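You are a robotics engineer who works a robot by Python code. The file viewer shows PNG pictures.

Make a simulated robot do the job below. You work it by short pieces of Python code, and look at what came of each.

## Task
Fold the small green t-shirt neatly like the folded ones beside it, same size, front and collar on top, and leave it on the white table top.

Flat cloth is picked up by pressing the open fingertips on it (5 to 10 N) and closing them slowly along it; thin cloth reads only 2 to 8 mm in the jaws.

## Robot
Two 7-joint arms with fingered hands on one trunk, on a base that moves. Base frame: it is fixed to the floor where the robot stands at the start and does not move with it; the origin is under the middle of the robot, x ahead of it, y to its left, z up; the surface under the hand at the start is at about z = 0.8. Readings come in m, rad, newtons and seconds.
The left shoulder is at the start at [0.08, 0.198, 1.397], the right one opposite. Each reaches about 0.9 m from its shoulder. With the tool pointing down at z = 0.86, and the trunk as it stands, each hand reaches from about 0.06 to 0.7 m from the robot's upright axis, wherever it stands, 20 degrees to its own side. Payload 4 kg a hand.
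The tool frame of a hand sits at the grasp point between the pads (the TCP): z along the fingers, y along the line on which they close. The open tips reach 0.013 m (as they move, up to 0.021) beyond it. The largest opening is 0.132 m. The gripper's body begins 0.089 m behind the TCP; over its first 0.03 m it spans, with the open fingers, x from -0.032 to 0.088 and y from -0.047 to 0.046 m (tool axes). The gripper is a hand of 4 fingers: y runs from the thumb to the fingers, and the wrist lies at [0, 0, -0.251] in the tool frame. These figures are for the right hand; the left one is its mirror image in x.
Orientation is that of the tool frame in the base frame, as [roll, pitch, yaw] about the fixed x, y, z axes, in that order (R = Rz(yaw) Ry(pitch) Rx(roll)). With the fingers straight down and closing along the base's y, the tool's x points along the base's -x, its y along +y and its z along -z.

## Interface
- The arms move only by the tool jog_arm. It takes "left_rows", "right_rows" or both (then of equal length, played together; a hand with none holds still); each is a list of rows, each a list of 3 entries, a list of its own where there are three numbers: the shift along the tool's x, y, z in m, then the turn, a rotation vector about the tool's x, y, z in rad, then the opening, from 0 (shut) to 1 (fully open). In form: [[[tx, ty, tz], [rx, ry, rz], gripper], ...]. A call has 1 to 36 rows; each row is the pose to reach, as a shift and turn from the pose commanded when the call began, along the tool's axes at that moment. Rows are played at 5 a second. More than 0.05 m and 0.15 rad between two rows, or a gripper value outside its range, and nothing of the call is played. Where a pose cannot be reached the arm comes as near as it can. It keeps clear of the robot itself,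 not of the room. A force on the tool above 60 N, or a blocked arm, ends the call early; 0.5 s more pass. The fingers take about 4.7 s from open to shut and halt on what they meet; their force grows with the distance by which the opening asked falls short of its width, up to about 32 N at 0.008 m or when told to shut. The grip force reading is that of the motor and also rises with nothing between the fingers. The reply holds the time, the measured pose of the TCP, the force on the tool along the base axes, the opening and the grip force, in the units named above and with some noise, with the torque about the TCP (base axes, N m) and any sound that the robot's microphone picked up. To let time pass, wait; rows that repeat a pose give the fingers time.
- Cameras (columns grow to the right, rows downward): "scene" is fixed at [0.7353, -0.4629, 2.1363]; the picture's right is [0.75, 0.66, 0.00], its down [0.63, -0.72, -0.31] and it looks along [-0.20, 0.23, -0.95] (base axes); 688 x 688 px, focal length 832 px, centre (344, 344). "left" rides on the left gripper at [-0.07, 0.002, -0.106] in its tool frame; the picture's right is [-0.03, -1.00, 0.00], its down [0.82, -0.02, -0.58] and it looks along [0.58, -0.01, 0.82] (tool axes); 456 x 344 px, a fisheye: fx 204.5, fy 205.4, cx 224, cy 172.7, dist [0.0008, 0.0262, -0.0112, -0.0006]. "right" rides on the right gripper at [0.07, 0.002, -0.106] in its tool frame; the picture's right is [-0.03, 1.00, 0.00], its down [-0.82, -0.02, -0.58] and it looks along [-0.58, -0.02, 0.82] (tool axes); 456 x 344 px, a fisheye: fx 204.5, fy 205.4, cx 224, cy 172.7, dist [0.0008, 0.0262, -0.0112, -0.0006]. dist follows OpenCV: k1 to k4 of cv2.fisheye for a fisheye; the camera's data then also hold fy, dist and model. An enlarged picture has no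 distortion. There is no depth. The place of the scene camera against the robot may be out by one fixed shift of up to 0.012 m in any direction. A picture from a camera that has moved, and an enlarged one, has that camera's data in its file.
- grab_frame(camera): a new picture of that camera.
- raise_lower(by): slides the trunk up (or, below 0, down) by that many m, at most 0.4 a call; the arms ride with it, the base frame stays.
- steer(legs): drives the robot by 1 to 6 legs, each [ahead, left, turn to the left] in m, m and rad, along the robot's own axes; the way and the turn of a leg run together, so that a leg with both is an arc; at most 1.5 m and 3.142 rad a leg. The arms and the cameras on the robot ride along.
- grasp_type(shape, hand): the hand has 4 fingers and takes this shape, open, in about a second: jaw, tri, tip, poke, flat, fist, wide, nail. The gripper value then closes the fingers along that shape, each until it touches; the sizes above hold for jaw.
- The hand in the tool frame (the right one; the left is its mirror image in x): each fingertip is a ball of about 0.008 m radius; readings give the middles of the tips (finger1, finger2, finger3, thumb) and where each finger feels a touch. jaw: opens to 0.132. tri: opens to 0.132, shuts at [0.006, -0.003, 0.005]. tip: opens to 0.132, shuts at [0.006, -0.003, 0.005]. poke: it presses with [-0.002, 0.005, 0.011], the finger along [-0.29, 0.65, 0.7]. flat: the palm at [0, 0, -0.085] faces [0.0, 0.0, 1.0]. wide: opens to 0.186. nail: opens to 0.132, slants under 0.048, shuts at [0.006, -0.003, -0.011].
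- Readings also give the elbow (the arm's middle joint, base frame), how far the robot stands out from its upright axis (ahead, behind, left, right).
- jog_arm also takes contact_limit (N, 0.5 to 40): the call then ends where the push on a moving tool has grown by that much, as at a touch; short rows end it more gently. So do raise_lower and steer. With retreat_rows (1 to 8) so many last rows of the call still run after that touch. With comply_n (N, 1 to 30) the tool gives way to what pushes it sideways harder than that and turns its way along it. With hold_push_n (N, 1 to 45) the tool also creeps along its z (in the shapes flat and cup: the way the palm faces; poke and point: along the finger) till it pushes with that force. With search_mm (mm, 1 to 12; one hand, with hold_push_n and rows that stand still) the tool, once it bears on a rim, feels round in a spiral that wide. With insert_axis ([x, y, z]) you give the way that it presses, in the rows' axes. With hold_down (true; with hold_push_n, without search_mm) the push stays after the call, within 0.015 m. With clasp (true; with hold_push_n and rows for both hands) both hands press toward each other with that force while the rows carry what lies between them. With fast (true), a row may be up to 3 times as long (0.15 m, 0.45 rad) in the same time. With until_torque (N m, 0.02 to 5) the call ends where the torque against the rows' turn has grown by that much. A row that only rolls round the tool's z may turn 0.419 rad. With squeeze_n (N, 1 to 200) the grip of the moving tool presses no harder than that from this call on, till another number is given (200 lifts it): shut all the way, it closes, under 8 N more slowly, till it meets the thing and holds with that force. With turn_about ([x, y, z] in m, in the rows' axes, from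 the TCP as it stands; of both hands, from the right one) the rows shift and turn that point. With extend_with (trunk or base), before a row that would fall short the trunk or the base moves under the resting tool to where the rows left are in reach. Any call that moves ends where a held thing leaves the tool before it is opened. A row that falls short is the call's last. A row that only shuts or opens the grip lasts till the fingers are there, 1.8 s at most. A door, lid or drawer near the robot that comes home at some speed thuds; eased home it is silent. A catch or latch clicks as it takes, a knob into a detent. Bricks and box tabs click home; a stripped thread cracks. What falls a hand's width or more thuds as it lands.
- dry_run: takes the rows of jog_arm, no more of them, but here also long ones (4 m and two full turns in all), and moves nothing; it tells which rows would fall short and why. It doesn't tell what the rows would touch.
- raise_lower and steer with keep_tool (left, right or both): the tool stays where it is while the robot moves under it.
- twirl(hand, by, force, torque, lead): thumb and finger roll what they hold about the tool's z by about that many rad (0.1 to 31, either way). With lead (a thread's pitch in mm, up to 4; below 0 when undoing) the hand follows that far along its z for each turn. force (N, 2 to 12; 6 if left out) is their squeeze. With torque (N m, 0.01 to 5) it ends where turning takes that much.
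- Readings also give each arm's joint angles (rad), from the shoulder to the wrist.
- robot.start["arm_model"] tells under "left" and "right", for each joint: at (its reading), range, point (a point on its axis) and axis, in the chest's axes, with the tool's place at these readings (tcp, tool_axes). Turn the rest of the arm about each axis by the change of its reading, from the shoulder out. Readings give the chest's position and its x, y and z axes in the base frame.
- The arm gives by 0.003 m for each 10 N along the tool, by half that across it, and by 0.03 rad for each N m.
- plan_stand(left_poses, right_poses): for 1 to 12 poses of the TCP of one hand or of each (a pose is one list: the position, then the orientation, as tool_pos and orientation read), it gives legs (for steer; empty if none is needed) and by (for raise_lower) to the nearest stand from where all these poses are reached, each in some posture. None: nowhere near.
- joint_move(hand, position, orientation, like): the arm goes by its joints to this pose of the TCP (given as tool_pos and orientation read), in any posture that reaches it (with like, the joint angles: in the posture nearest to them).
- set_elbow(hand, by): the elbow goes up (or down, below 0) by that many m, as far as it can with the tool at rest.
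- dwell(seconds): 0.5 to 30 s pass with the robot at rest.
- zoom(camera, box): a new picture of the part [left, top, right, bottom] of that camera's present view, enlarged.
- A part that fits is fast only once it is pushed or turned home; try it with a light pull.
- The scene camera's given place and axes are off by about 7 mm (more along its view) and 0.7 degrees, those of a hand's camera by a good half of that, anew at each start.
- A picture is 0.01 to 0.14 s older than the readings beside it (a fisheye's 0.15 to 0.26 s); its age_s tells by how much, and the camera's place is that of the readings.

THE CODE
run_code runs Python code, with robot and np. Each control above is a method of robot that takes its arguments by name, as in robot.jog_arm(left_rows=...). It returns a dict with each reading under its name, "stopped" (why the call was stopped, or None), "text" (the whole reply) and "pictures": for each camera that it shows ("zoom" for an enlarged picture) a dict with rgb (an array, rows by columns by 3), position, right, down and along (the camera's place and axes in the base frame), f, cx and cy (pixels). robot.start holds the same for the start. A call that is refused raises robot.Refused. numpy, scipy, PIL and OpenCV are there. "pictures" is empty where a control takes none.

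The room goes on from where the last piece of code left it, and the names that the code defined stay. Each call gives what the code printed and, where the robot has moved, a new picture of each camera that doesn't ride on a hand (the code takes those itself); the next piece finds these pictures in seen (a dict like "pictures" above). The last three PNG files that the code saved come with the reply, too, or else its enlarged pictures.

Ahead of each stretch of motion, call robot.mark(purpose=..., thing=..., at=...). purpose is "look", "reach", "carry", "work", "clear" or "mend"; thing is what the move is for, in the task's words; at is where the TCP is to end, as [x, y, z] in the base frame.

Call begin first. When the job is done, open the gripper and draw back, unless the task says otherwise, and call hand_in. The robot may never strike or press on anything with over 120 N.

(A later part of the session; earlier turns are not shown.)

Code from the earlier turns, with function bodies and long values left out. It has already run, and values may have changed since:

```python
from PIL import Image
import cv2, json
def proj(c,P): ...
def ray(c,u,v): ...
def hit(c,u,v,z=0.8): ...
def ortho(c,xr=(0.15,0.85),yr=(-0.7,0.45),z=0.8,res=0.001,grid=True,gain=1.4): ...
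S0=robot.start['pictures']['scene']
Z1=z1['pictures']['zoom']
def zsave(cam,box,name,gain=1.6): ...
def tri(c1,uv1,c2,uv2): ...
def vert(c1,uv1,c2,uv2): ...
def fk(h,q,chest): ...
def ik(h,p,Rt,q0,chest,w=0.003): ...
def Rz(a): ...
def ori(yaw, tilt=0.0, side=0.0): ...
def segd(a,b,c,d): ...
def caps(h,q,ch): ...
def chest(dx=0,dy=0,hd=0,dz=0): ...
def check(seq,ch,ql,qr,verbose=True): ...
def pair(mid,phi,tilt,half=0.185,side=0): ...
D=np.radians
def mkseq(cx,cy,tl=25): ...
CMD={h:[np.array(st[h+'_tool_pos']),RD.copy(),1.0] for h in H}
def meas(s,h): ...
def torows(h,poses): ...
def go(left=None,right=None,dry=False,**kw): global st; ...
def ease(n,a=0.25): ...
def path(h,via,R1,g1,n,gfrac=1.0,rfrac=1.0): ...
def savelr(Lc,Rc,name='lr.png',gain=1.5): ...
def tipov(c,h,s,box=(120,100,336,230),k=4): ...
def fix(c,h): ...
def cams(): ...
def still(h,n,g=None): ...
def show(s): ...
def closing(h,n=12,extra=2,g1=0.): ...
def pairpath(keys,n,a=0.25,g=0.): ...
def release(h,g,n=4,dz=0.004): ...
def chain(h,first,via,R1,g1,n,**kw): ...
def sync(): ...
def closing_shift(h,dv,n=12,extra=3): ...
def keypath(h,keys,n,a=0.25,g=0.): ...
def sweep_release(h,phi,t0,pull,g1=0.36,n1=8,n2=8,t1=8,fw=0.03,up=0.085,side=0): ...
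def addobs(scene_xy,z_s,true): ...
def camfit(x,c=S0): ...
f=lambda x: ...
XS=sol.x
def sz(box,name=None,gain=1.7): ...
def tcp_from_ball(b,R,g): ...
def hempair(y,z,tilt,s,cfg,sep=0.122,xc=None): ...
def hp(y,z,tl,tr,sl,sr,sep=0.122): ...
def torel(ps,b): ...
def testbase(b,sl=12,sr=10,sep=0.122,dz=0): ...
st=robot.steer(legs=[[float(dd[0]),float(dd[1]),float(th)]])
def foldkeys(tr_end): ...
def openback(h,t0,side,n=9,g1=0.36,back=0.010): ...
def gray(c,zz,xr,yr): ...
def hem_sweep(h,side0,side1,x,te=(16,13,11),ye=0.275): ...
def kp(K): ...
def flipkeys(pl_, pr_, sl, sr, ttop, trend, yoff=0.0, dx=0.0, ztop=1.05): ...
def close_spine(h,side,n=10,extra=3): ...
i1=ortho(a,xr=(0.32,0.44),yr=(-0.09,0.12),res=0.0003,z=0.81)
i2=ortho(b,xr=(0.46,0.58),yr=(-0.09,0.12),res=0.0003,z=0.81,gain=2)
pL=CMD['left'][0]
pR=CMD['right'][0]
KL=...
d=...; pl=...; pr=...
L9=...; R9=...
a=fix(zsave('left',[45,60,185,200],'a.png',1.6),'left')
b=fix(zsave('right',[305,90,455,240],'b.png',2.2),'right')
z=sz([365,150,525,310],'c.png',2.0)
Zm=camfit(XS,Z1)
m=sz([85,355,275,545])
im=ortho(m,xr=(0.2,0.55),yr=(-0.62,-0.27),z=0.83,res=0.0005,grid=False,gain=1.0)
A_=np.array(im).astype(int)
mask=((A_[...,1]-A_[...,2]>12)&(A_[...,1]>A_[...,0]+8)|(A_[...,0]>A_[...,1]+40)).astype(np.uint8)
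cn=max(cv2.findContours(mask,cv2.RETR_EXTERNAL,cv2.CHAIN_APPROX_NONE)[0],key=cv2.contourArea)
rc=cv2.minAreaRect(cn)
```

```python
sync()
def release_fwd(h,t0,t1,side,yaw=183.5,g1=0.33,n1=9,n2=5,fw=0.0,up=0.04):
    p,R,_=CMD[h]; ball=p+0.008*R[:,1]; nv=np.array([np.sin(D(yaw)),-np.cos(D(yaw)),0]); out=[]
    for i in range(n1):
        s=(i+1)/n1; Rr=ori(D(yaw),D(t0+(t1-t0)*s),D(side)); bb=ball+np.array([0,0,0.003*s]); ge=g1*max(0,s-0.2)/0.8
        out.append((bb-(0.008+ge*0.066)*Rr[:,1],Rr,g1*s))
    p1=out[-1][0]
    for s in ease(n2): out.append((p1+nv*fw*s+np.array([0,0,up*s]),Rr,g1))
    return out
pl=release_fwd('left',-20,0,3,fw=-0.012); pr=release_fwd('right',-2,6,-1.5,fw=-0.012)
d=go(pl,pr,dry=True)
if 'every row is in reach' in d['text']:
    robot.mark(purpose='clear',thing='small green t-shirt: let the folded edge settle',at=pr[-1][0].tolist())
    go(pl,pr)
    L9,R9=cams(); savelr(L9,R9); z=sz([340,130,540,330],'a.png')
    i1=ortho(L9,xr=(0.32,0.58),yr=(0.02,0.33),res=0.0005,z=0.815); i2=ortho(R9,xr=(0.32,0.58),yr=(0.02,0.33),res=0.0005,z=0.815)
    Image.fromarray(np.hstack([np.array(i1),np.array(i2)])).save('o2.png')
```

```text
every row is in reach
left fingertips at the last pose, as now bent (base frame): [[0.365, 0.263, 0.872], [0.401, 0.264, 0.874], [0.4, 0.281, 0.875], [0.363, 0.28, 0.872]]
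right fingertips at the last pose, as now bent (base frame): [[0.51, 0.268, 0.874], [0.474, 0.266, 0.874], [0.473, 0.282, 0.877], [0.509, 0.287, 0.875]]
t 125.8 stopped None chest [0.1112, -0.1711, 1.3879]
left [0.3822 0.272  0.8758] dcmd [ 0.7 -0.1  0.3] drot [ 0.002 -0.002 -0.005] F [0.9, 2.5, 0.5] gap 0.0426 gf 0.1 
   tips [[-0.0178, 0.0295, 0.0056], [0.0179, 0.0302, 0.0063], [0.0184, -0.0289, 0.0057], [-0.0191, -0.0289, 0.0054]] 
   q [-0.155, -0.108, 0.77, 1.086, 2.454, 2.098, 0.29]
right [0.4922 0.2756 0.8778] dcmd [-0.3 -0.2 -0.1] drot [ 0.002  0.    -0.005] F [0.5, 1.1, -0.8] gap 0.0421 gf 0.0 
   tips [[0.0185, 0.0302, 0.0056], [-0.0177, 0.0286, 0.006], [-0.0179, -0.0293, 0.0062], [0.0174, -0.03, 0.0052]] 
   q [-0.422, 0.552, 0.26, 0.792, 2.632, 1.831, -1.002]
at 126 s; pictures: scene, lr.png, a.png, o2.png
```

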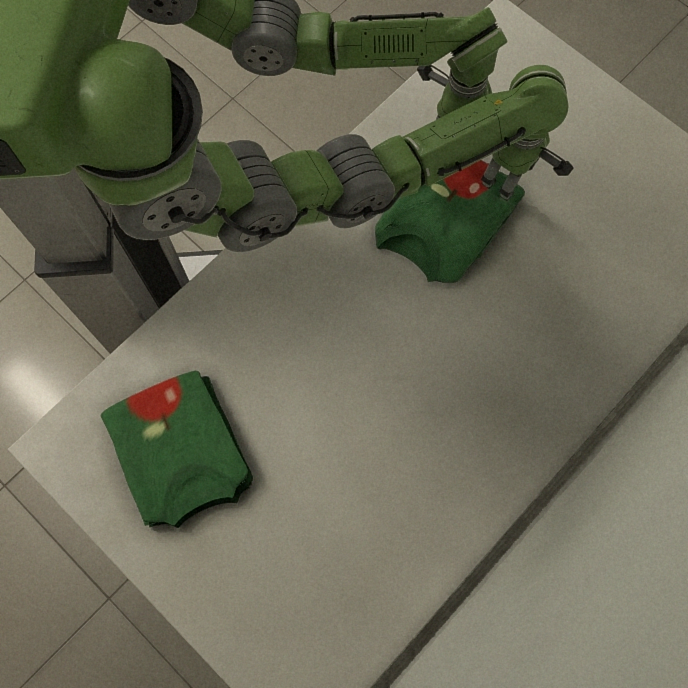

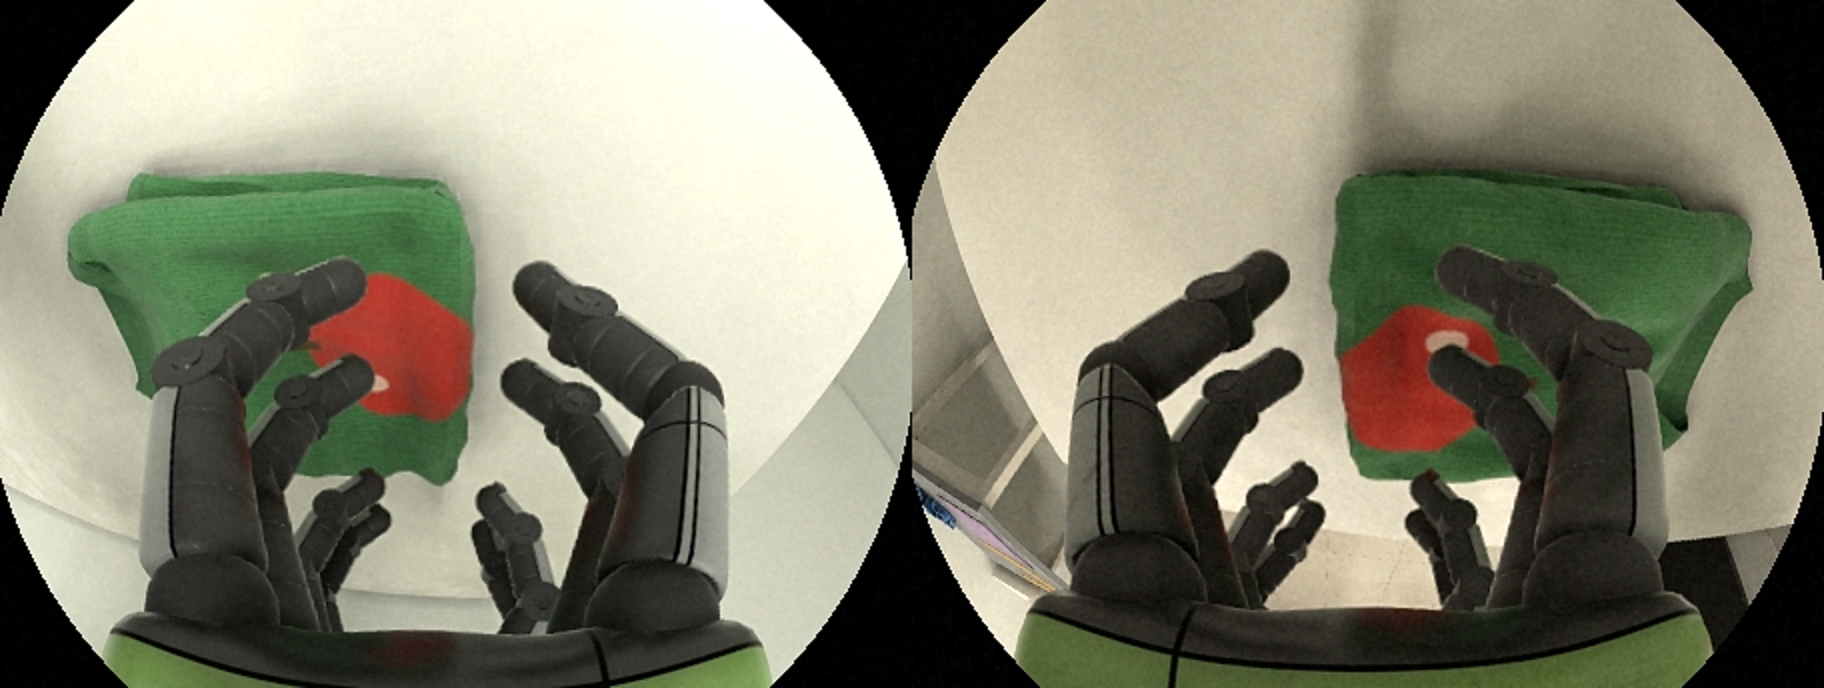

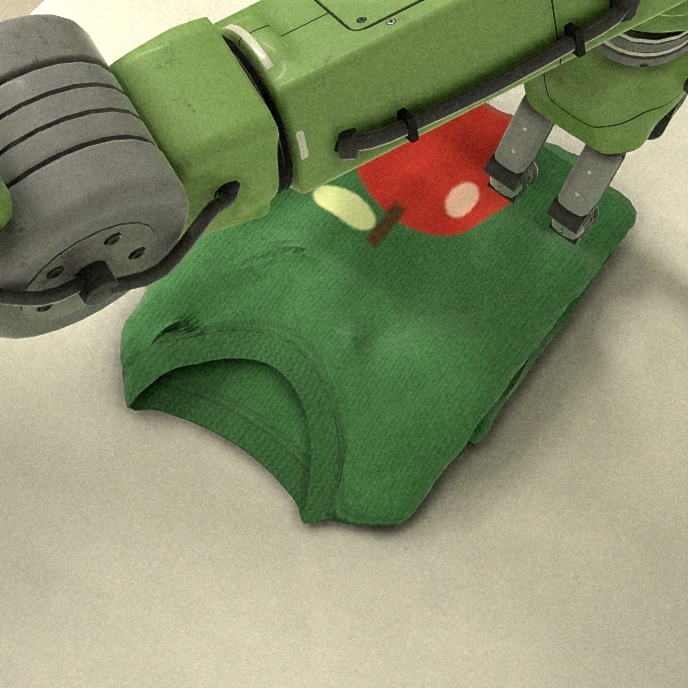

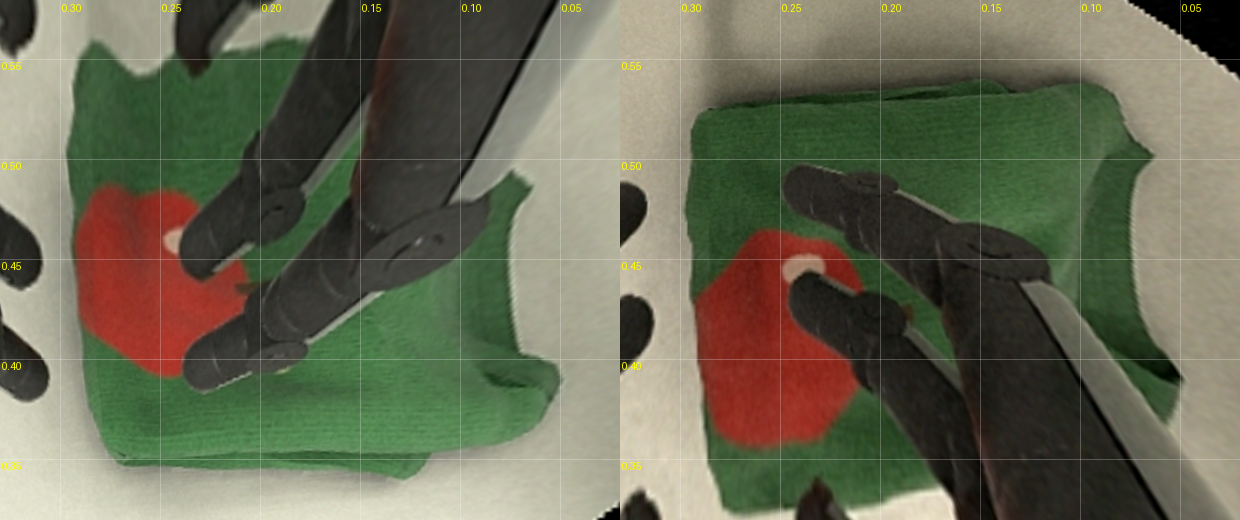

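```python
sync()
print('highlight',tri(z,(462,199),R9,((1446-912)/2,341/2)), tri(L9,(381/2,384/2),R9,((1436-912)/2,341/2)))
print('apple/edge near',tri(L9,(471/2,322/2),R9,((1350-912)/2,432/2)),'far',tri(L9,(467/2,402/2),R9,((1340-912)/2,358/2)))
for xr,yr in (((0.375,0.41),(0.245,0.28)),((0.45,0.48),(0.255,0.29))):
    def gr(c,zz):
        im=np.array(ortho(c,xr=xr,yr=yr,res=0.0005,z=zz,grid=False,gain=1.0)).astype(np.float32); return ((im[...,0]-im[...,1])/(im[...,0]+im[...,1]))
    sc=[(round(float(zz),3),round(float(np.abs(gr(L9,zz)-gr(R9,zz)).mean()),3)) for zz in np.arange(0.808,0.846,0.002)]
    print(min(sc,key=lambda t:t[1]))
# table's front edge in the corrected scene camera
Sc=camfit(XS,S0)
print([hit(Sc,*uv,0.801).round(3).tolist() for uv in ((9,447),(145,318),(290,188),(410,80),(490,7))])
def pairpose(x,y,zz,yaw,tl,tr,sep=0.111,sl=3,sr=1.5):
    ax=np.array([np.cos(D(yaw)),np.sin(D(yaw)),0]); c=np.array([x,y,zz])
    return [*(c+ax*sep/2),yaw,tl,sl],[*(c-ax*sep/2),yaw,tr,-sr]
def drape(yc,tl0,tr0,tle,tre,xe=0.46):
    K=[(0.437,0.27,0.824,183.5,0,0),(0.43,0.265,0.92,178,0,0),(0.39,0.25,1.03,160,0,-4),(0.29,yc+0.01,1.07,125,tl0/2,tr0*0.7),(0.175,yc,1.05,92,tl0,tr0),(0.17,yc,0.96,88.5,tl0,tr0),(0.25,yc,0.925,88.5,tl0,tr0),(0.33,yc,0.875,88.5,(tl0+tle)/2,tr0),(0.41,yc,0.845,88.5,tle,tre),(xe,yc,0.83,88.5,tle,tre)]
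    P=[pairpose(*k) for k in K]; return [p[0] for p in P],[p[1] for p in P]
for yc,tl0,tr0,tle,tre in ((0.2,0,-22,-15,-28),(0.25,0,-20,-10,-25),(0.15,5,-25,-18,-28),(0.3,-5,-15,-5,-20)):
    KL,KR=drape(yc,tl0,tr0,tle,tre)
    s=robot.dry_run(left_rows=torows('left',kp(KL)),right_rows=torows('right',kp(KR)))
    print(yc,tl0,tr0,tle,tre,' / '.join(t for t in s['text'].split('\n') if 'fingertips' not in t))
```

```text
highlight (array([0.4518, 0.2405, 0.8241]), np.float64(0.0015)) (array([0.4519, 0.2455, 0.8238]), np.float64(0.0012))
apple/edge near (array([0.3985, 0.2849, 0.8389]), np.float64(0.0028)) far (array([0.4472, 0.2895, 0.8372]), np.float64(0.0012))
(0.838, 0.12)
(0.832, 0.226)
[[0.16, -0.619, 0.801], [0.17, -0.315, 0.801], [0.192, 0.035, 0.801], [0.212, 0.355, 0.801], [0.225, 0.588, 0.801]]
0.2 0 -22 -15 -28 left hand would fall short: row 4, 5, 6, 7 (row 4: joint 3, 6 at its end (1 is at the shoulder); short by 0.028 m and 0.192 rad; no clear posture reaches the last pose from here; it does with the base 0.0 m ahead and -0.1 to the left and the trunk moved by -0.15; it does with the tool turned by [0.0, -0.524, 0.017] rad about the base axes; with extend_with the robot looks for a place from which the rows are in reach)
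0.25 0 -20 -10 -25 left hand would fall short: row 4, 5, 6 (row 4: joint 3, 6 at its end (1 is at the shoulder); short by 0.018 m and 0.105 rad; no clear posture reaches the last pose from here; it does with the base 0.071 m ahead and -0.071 to the left; it does with the tool turned by [0.0, -0.262, 0.017] rad about the base axes; with extend_with the robot looks for a place from which the rows are in reach)
0.15 5 -25 -18 -28 left hand would fall short: row 4, 5, 6 (row 4: joint 3, 6 at its end (1 is at the shoulder); short by 0.028 m and 0.157 rad; no clear posture reaches the last pose from here; it does with the base 0.0 m ahead and -0.2 to the left; with extend_with the robot looks for a place from which the rows are in reach) / right hand would fall short: row 4, 5 (row 4: joint 3, 6 at its end (1 is at the shoulder); short by 0.04 m and 0.14 rad; another posture of the arm reaches the last pose; with extend_with the robot looks for a place from which the rows are in reach)
0.3 -5 -15 -5 -20 left hand would fall short: row 5 (row 5: joint 3, 6 at its end (1 is at the shoulder); short by 0.066 m and 0.436 rad; another posture of the arm reaches the last pose; with extend_with the robot looks for a place from which the rows are in reach) / right hand would fall short: row 5, 10 (row 5: the arm would meet the other arm; short by 0.009 m and 0.035 rad; another posture of the arm reaches the last pose; with extend_with the robot looks for a place from which the rows are in reach)
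at 126 s; pictures: scene
```

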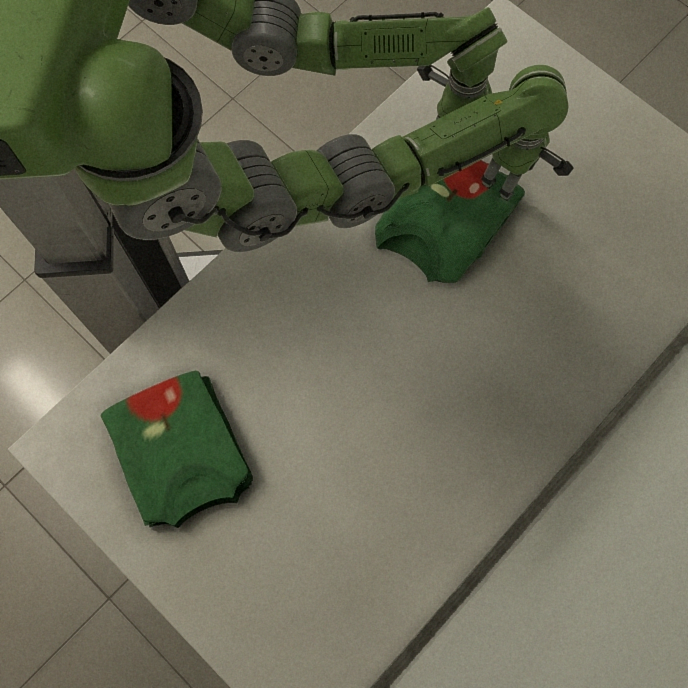

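```python
bx0,by0,hd0=st['robot x, y, heading']; print(bx0,by0,hd0)
YAW=185.5
def mk(xl,yl,xr_,yr_,K,sl=3,sr=1.5):
    nv=np.array([np.sin(D(YAW)),-np.cos(D(YAW))])
    return [[xl+nv[0]*dy,yl+nv[1]*dy,zz,YAW,tl,sl] for dy,zz,tl,tr in K],[[xr_+nv[0]*dy,yr_+nv[1]*dy,zz,YAW,tr,-sr] for dy,zz,tl,tr in K]
K=[(0.03,0.86,3,3),(0.03,0.826,3,3),(0,0.826,3,3),(-0.03,0.89,-3,-2),(-0.07,0.95,-10,-8),(-0.03,0.925,-22,-20),(0.03,0.875,-34,-32),(0.075,0.843,-40,-38),(0.11,0.84,-15,-15),(0.125,0.83,5,5)]
KL,KR=mk(0.385,0.224,0.495,0.235,K)
for b in ((0.107,0.02,44.8),(0.107,0.0,44.8),(0.107,-0.03,44.8)):
    s=robot.dry_run(left_rows=torows('left',torel(kp(KL),b)),right_rows=torows('right',torel(kp(KR),b)))
    print(b,' / '.join(t for t in s['text'].split('\n') if 'fingertips' not in t))
```

```text
0.1069 -0.1777 0.782
(0.107, 0.02, 44.8) every row is in reach
(0.107, 0.0, 44.8) right hand would fall short: row 8 (row 8: the arm is stretched; short by 0.014 m and 0.035 rad; another posture of the arm reaches the last pose; with extend_with the robot looks for a place from which the rows are in reach)
(0.107, -0.03, 44.8) right hand would fall short: row 8, 9 (row 8: the arm is stretched; short by 0.032 m and 0.07 rad; another posture of the arm reaches the last pose; with extend_with the robot looks for a place from which the rows are in reach)
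at 126 s; pictures: scene
```

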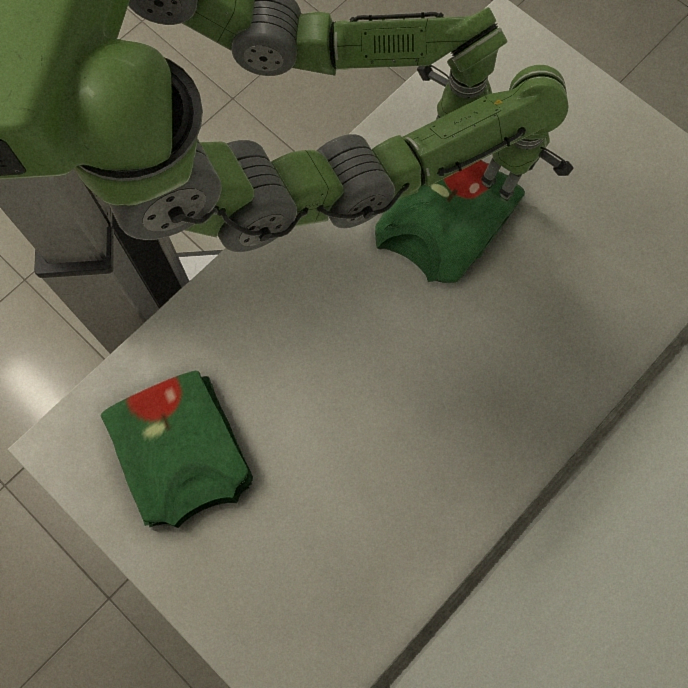

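```python
dd=Rz(-hd0)@np.array([0.002,0.2,0])
robot.mark(purpose='mend',thing='small green t-shirt: regrip the fold 2.5 cm nearer the collar to match the size',at=[0.495,0.265,0.826])
st=robot.steer(legs=[[float(dd[0]),float(dd[1]),0.0]],keep_tool='both')
sync(); show(st); print(st['robot x, y, heading'])
L9,R9=cams(); savelr(L9,R9); z=sz([340,130,540,330],'a.png')
i1=ortho(L9,xr=(0.32,0.58),yr=(0.02,0.33),res=0.0005,z=0.83); i2=ortho(R9,xr=(0.32,0.58),yr=(0.02,0.33),res=0.0005,z=0.83)
Image.fromarray(np.hstack([np.array(i1),np.array(i2)])).save('o2.png')
```

```text
t 130.3 stopped None chest [0.1152, 0.0282, 1.3879]
left [0.3852 0.272  0.876 ] dcmd [0. 0. 0.] drot [ 0.     0.    -0.005] F [0.7, 1.6, 2.3] gap 0.0426 gf 0.0 
   tips [[-0.0178, 0.0295, 0.0056], [0.0179, 0.0302, 0.0063], [0.0184, -0.0289, 0.0057], [-0.0191, -0.0289, 0.0054]] 
   q [-0.644, -0.387, 0.801, 1.388, 2.382, 2.175, 0.73]
right [0.495  0.2755 0.8771] dcmd [0. 0. 0.] drot [ 0.004  0.    -0.006] F [0.8, 1.1, -0.2] gap 0.0421 gf 0.0 
   tips [[0.0185, 0.0302, 0.0056], [-0.0177, 0.0286, 0.006], [-0.0179, -0.0293, 0.0062], [0.0174, -0.03, 0.0052]] 
   q [-0.227, -0.244, 0.635, 1.443, 2.456, 2.192, -1.372]
[0.1106, 0.0231, 0.778]
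at 130 s; pictures: scene, lr.png, a.png, o2.png
```

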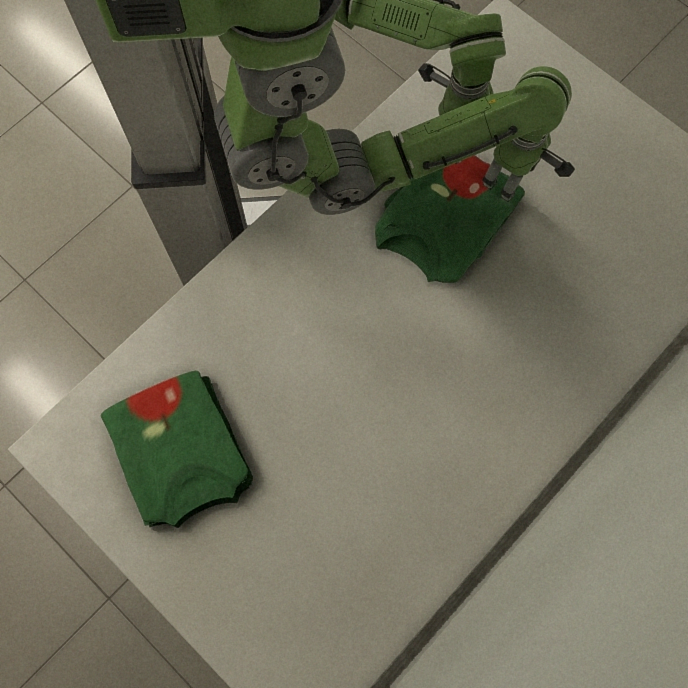

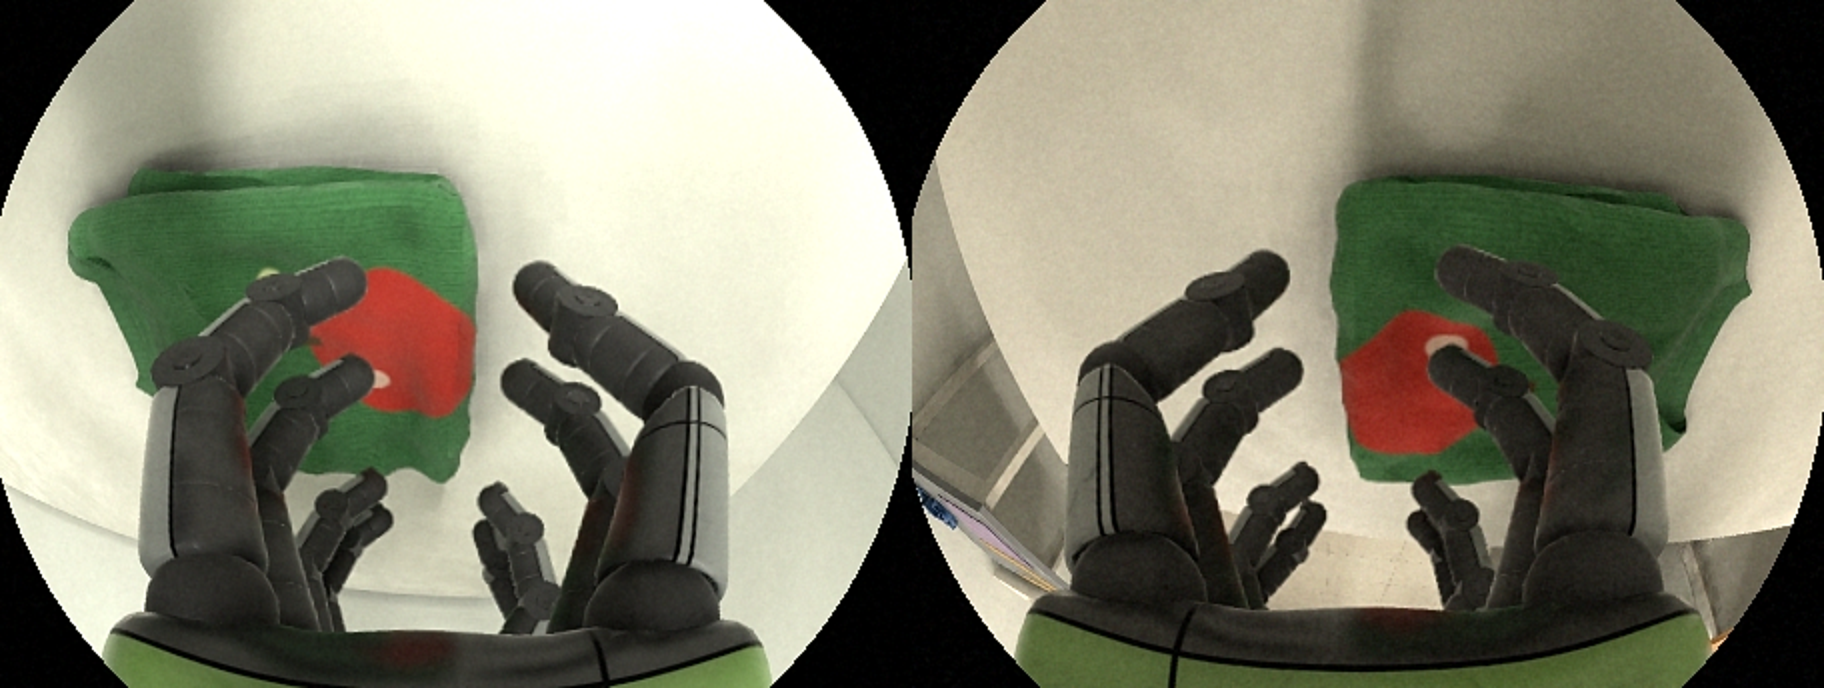

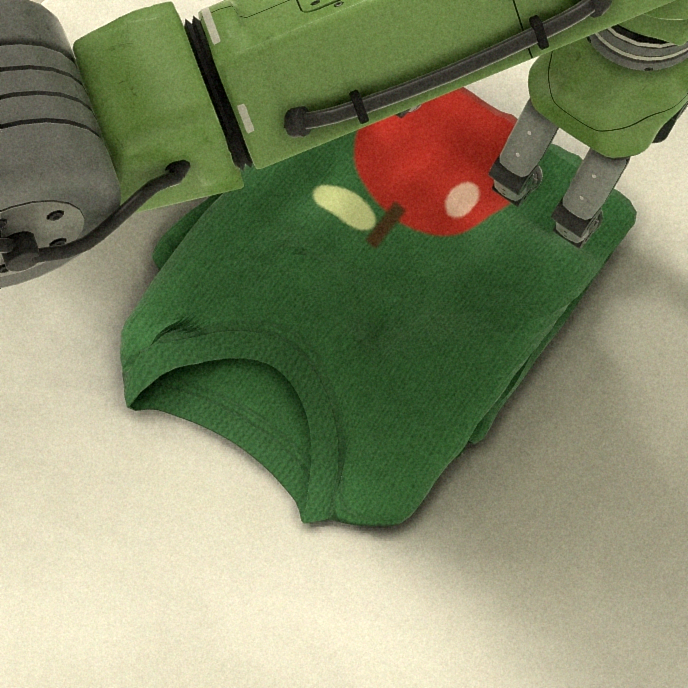

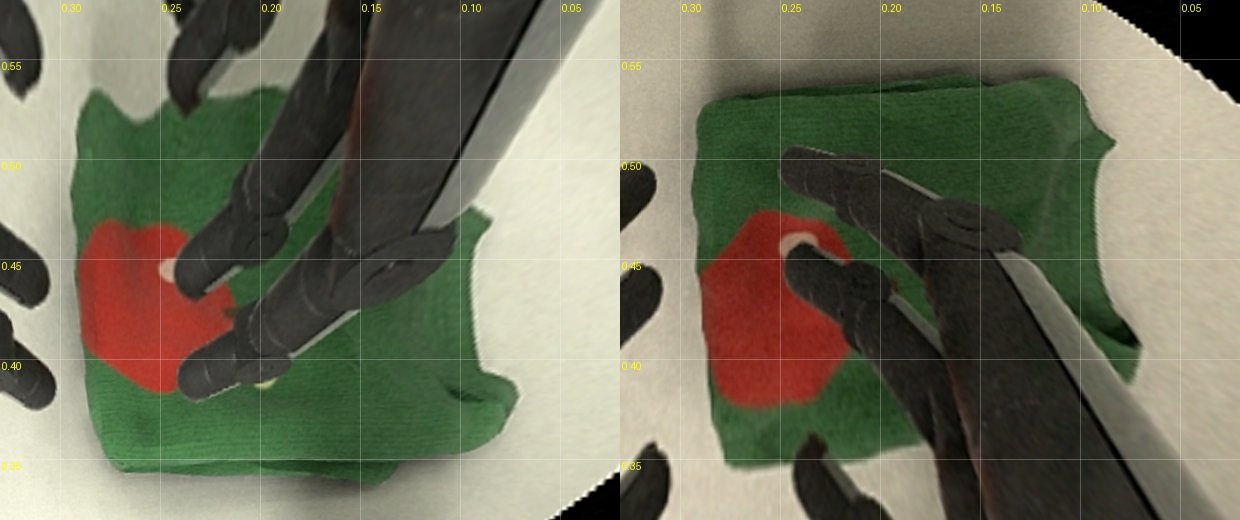

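```python
YAW=185.0
RL=ori(D(YAW),D(2),D(2.5)); RR=ori(D(YAW),D(2),D(-1.5))
pl=path('left',[[0.386,0.258,0.862],[0.386,0.2545,0.8275]],RL,0.52,9,gfrac=0.5,rfrac=0.6)
pr=path('right',[[0.496,0.266,0.862],[0.496,0.2635,0.8275]],RR,0.52,9,gfrac=0.5,rfrac=0.6)
d=go(pl,pr,dry=True)
if 'every row is in reach' in d['text']:
    go(pl,pr)
    L9,R9=cams(); savelr(L9,R9)
```

```text
every row is in reach
left fingertips at the last pose, as now bent (base frame): [[0.37, 0.223, 0.821], [0.406, 0.226, 0.821], [0.401, 0.285, 0.824], [0.364, 0.282, 0.823]]
right fingertips at the last pose, as now bent (base frame): [[0.515, 0.235, 0.821], [0.479, 0.234, 0.821], [0.475, 0.291, 0.823], [0.511, 0.295, 0.823]]
t 133.2 stopped None chest [0.1146, 0.0268, 1.3879]
left [0.3851 0.2542 0.828 ] dcmd [-0.9 -0.3  0.5] drot [-0.    -0.003 -0.002] F [0.4, 1.7, 6.2] gap 0.0681 gf 0.1 
   tips [[-0.0183, 0.0413, 0.0061], [0.0181, 0.0427, 0.0059], [0.0178, -0.0415, 0.0049], [-0.0189, -0.0419, 0.005]] 
   q [-0.719, -0.326, 0.661, 1.342, 2.443, 2.0, 0.929]
right [0.495  0.2636 0.8276] dcmd [-1.   0.1  0.1] drot [ 0.004 -0.002 -0.006] F [0.1, 0.4, 0.6] gap 0.0683 gf 0.0 
   tips [[0.0173, 0.0432, 0.0049], [-0.0181, 0.0422, 0.0053], [-0.019, -0.0425, 0.0057], [0.0174, -0.0424, 0.0051]] 
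   q [-0.239, -0.192, 0.538, 1.349, 2.487, 2.066, -1.325]
at 133 s; pictures: scene, lr.png
```

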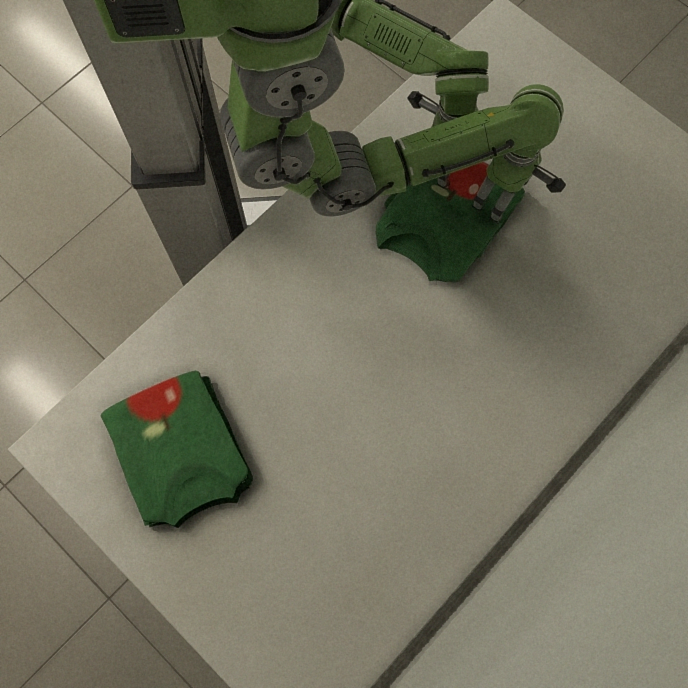

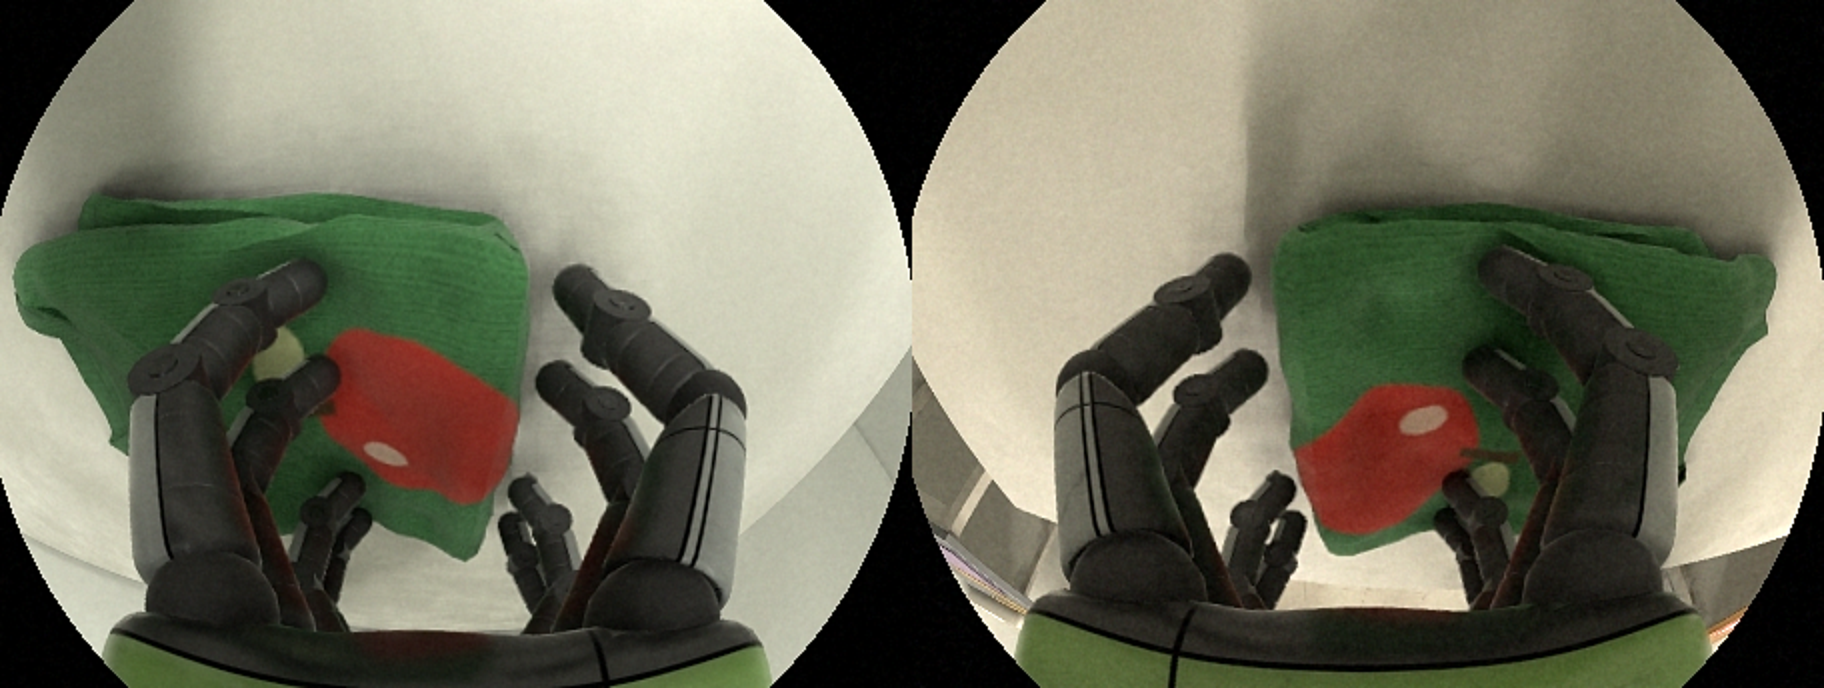

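```python
sync()
def close_rear_fixed(h,side,n=16,extra=3):
    p,R,g=CMD[h]; ball=p+(0.008+g*0.066)*R[:,1]; out=[]
    for i in range(n+extra):
        s=min(1,(i+1)/n); gg=g*(1-s); Rr=ori(D(YAW),D(2+3*min(1,3*s)),D(side))
        out.append((ball+np.array([0,0,0.002*s])-(0.008+gg*0.066+0.002*s)*Rr[:,1],Rr,gg))
    return out
pl,pr=close_rear_fixed('left',2.5),close_rear_fixed('right',-1.5)
d=go(pl,pr,dry=True)
if 'every row is in reach' in d['text']:
    go(pl,pr)
    L9,R9=cams(); savelr(L9,R9)
    a=fix(zsave('left',[150,80,320,250],'a.png',1.6),'left'); b=fix(zsave('right',[135,80,305,250],'b.png',2.0),'right')
```

```text
every row is in reach
left fingertips at the last pose, as now bent (base frame): [[0.374, 0.179, 0.819], [0.41, 0.182, 0.82], [0.403, 0.266, 0.828], [0.366, 0.263, 0.827]]
right fingertips at the last pose, as now bent (base frame): [[0.519, 0.191, 0.82], [0.483, 0.189, 0.821], [0.476, 0.272, 0.827], [0.512, 0.275, 0.827]]
t 137.2 stopped None chest [0.1146, 0.0267, 1.3879]
left [0.3882 0.2223 0.8288] dcmd [ 0.3  0.3 -0.6] drot [-0.001 -0.004 -0.002] F [0.4, 3.2, 2.1] gap 0.0177 gf 32.0 
   tips [[-0.0181, 0.0091, 0.0009], [0.0173, 0.0092, 0.0015], [0.0176, -0.0108, 0.0019], [-0.0191, -0.0097, 0.0028]] 
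   q [-0.848, -0.309, 0.654, 1.335, 2.379, 2.016, 1.042]
right [0.498  0.2313 0.829 ] dcmd [ 0.2 -0.1  0. ] drot [ 0.001  0.    -0.008] F [-0.6, 1.4, 0.4] gap 0.0182 gf 32.1 
   tips [[0.0186, 0.008, 0.0008], [-0.0182, 0.0084, 0.0013], [-0.0181, -0.008, 0.002], [0.0181, -0.0111, 0.0021]] 
   q [-0.155, -0.311, 0.555, 1.464, 2.539, 2.035, -1.386]
  * left_mean force : [0.64, 3.14, 2.06]
  * right_mean force : [-0.71, 1.39, 0.37]
at 137 s; pictures: scene, lr.png, a.png, b.png
```

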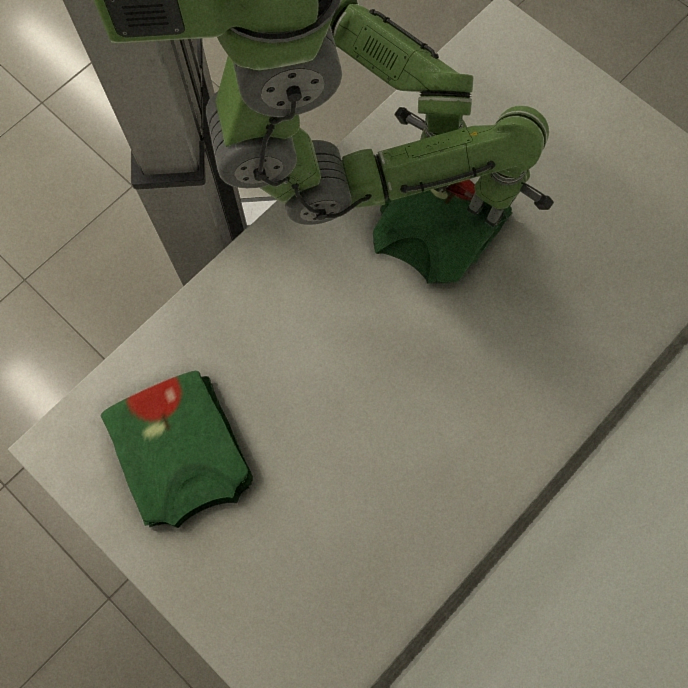

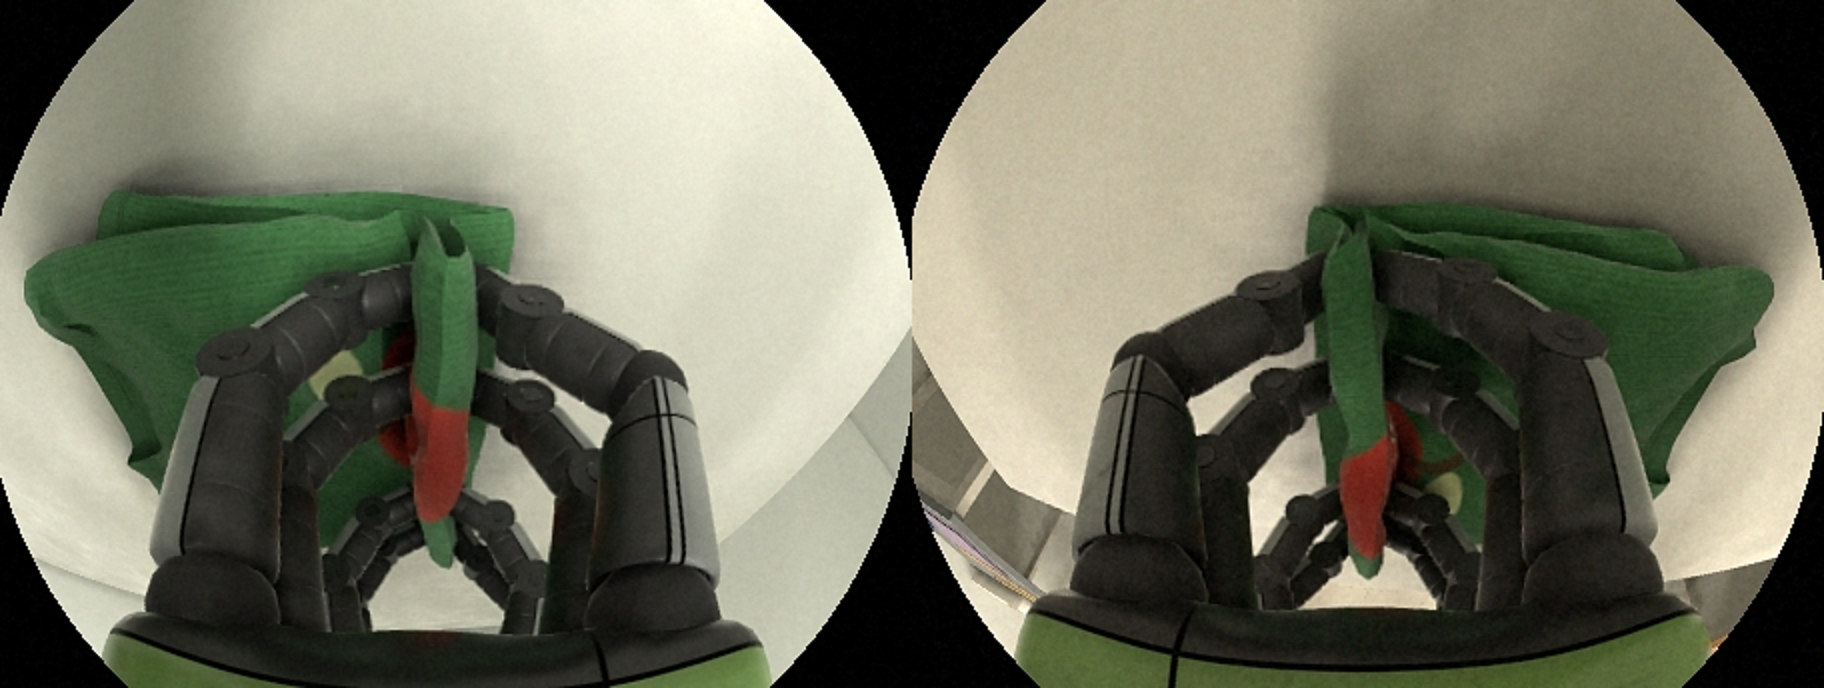

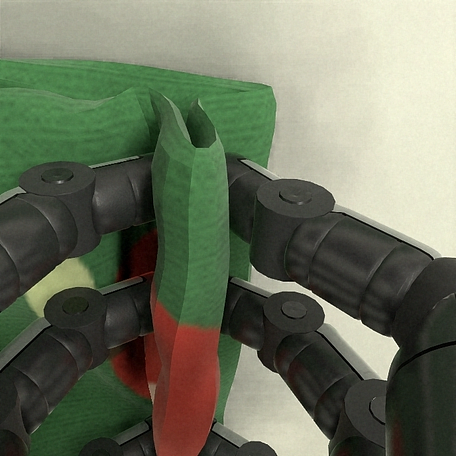

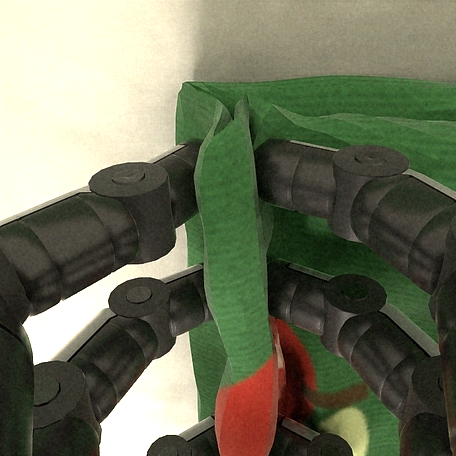

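```python
n1,e1=tri(a,(187,326),R9,((1365-912)/2,559/2)); n2,e2=tri(L9,(436/2,520/2),b,(243,381))
print(n1,e1,n2,e2,'red width',np.linalg.norm(n1-n2))
w=np.linalg.norm(n1-n2)/2; print('offset from apple centre',0.044*np.sqrt(max(0,1-(w/0.046)**2)))
z=sz([340,130,540,330],'a.png')
print('neck tips',hit(z,117,414,0.811).round(3),hit(z,297,524,0.808).round(3))
i1=ortho(L9,xr=(0.32,0.58),yr=(0.02,0.33),res=0.0005,z=0.81); i2=ortho(R9,xr=(0.32,0.58),yr=(0.02,0.33),res=0.0005,z=0.81)
Image.fromarray(np.hstack([np.array(i1),np.array(i2)])).save('o2.png')
```

```text
[0.3897 0.2221 0.855 ] 0.0001 [0.4631 0.2277 0.8494] 0.0005 red width 0.07382601167610237
offset from apple centre 0.026255258542513243
neck tips [0.39  0.036 0.811] [0.497 0.05  0.808]
at 137 s; pictures: a.png, o2.png
```

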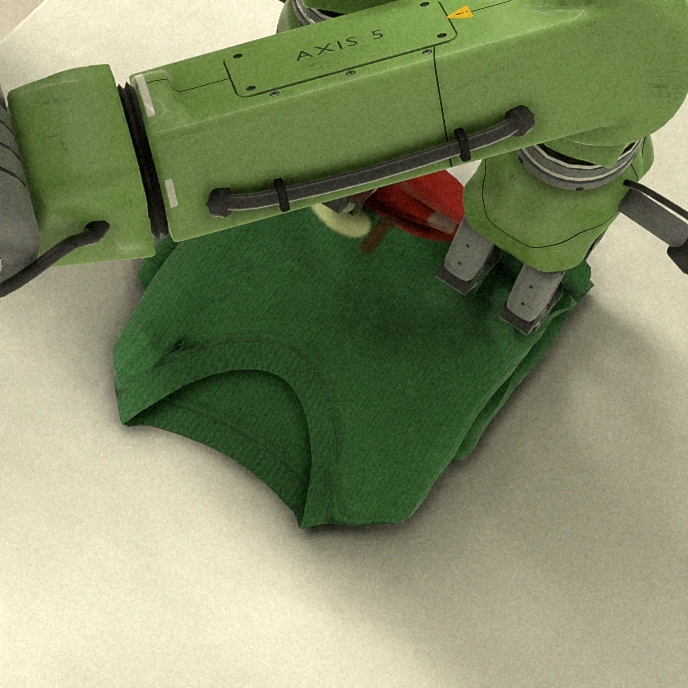

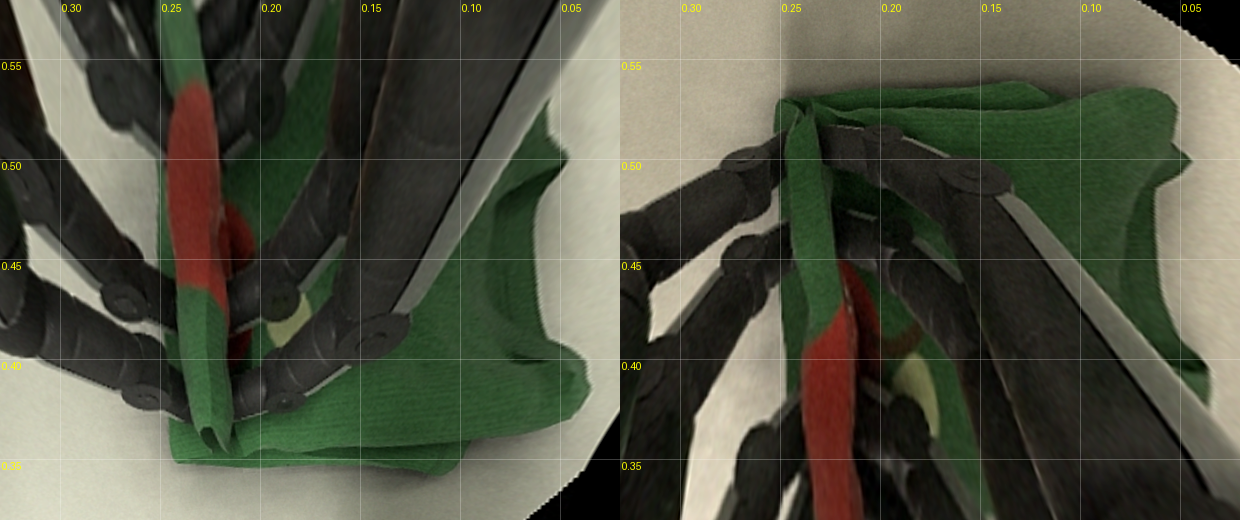

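```python
sync()
pL,pR=CMD['left'][0],CMD['right'][0]
for tl,tr in ((-40,-38),(-38,-33),(-35,-28)):
    K=[(0,0.829,5,5),(-0.02,0.885,0,1),(-0.058,0.945,-10,-8),(-0.03,0.93,-21,-19),(0.025,0.885,0.8*tl,0.8*tr),(0.082,0.838,tl,tr)]
    KL,KR=mk(pL[0],pL[1],pR[0],pR[1],K,2.5,1.5)
    pl,pr=keypath('left',KL,24,0.15),keypath('right',KR,24,0.15)
    print(tl,tr); d=go(pl,pr,dry=True)
    if 'every row is in reach' in d['text']: break
if 'every row is in reach' in d['text']:
    robot.mark(purpose='mend',thing='small green t-shirt: lift the new fold and lay it down to size',at=pr[-1][0].tolist())
    go(pl,pr)
    L9,R9=cams(); savelr(L9,R9); z=sz([360,110,560,310],'a.png')
    ortho(z,xr=(0.32,0.58),yr=(0.07,0.39),res=0.0004,z=0.815).save('o1.png')
```

```text
-40 -38
right hand would fall short: row 23, 24 (row 23: the arm is stretched; short by 0.005 m and 0.0 rad; the last pose is in reach with the trunk moved by -0.1 m; with extend_with the robot looks for a place from which the rows are in reach)
left fingertips at the last pose, as now bent (base frame): [[0.364, 0.294, 0.842], [0.4, 0.298, 0.844], [0.399, 0.312, 0.831], [0.362, 0.308, 0.829]]
right fingertips at the last pose, as now bent (base frame): [[0.51, 0.307, 0.842], [0.474, 0.304, 0.843], [0.473, 0.318, 0.832], [0.508, 0.322, 0.83]]
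-38 -33
every row is in reach
left fingertips at the last pose, as now bent (base frame): [[0.364, 0.294, 0.842], [0.4, 0.298, 0.843], [0.399, 0.312, 0.831], [0.362, 0.308, 0.83]]
right fingertips at the last pose, as now bent (base frame): [[0.51, 0.307, 0.841], [0.474, 0.303, 0.842], [0.473, 0.318, 0.832], [0.508, 0.322, 0.83]]
t 143.4 stopped None chest [0.1151, 0.0286, 1.3871]
left [0.3814 0.3036 0.8385] dcmd [ 0.3 -0.4  0.5] drot [ 0.006 -0.003 -0.002] F [0.3, 1.5, 4.0] gap 0.0166 gf 31.8 
   tips [[-0.0185, 0.0101, 0.002], [0.0182, 0.01, 0.0019], [0.0177, -0.0097, 0.0028], [-0.0191, -0.0086, 0.002]] 
   q [-0.162, 0.042, 0.267, 1.276, 2.873, 2.354, 0.265]
right [0.4914 0.313  0.8386] dcmd [0.5 0.  0.6] drot [ 0.008 -0.    -0.007] F [0.4, -0.2, 0.0] gap 0.0168 gf 32.6 
   tips [[0.0183, 0.0092, 0.0019], [-0.0176, 0.0096, 0.0033], [-0.0173, -0.0069, 0.0013], [0.0177, -0.01, 0.0022]] 
   q [-0.454, 0.632, 0.288, 0.344, 2.131, 2.251, -1.208]
at 144 s; pictures: scene, lr.png, a.png, o1.png
```

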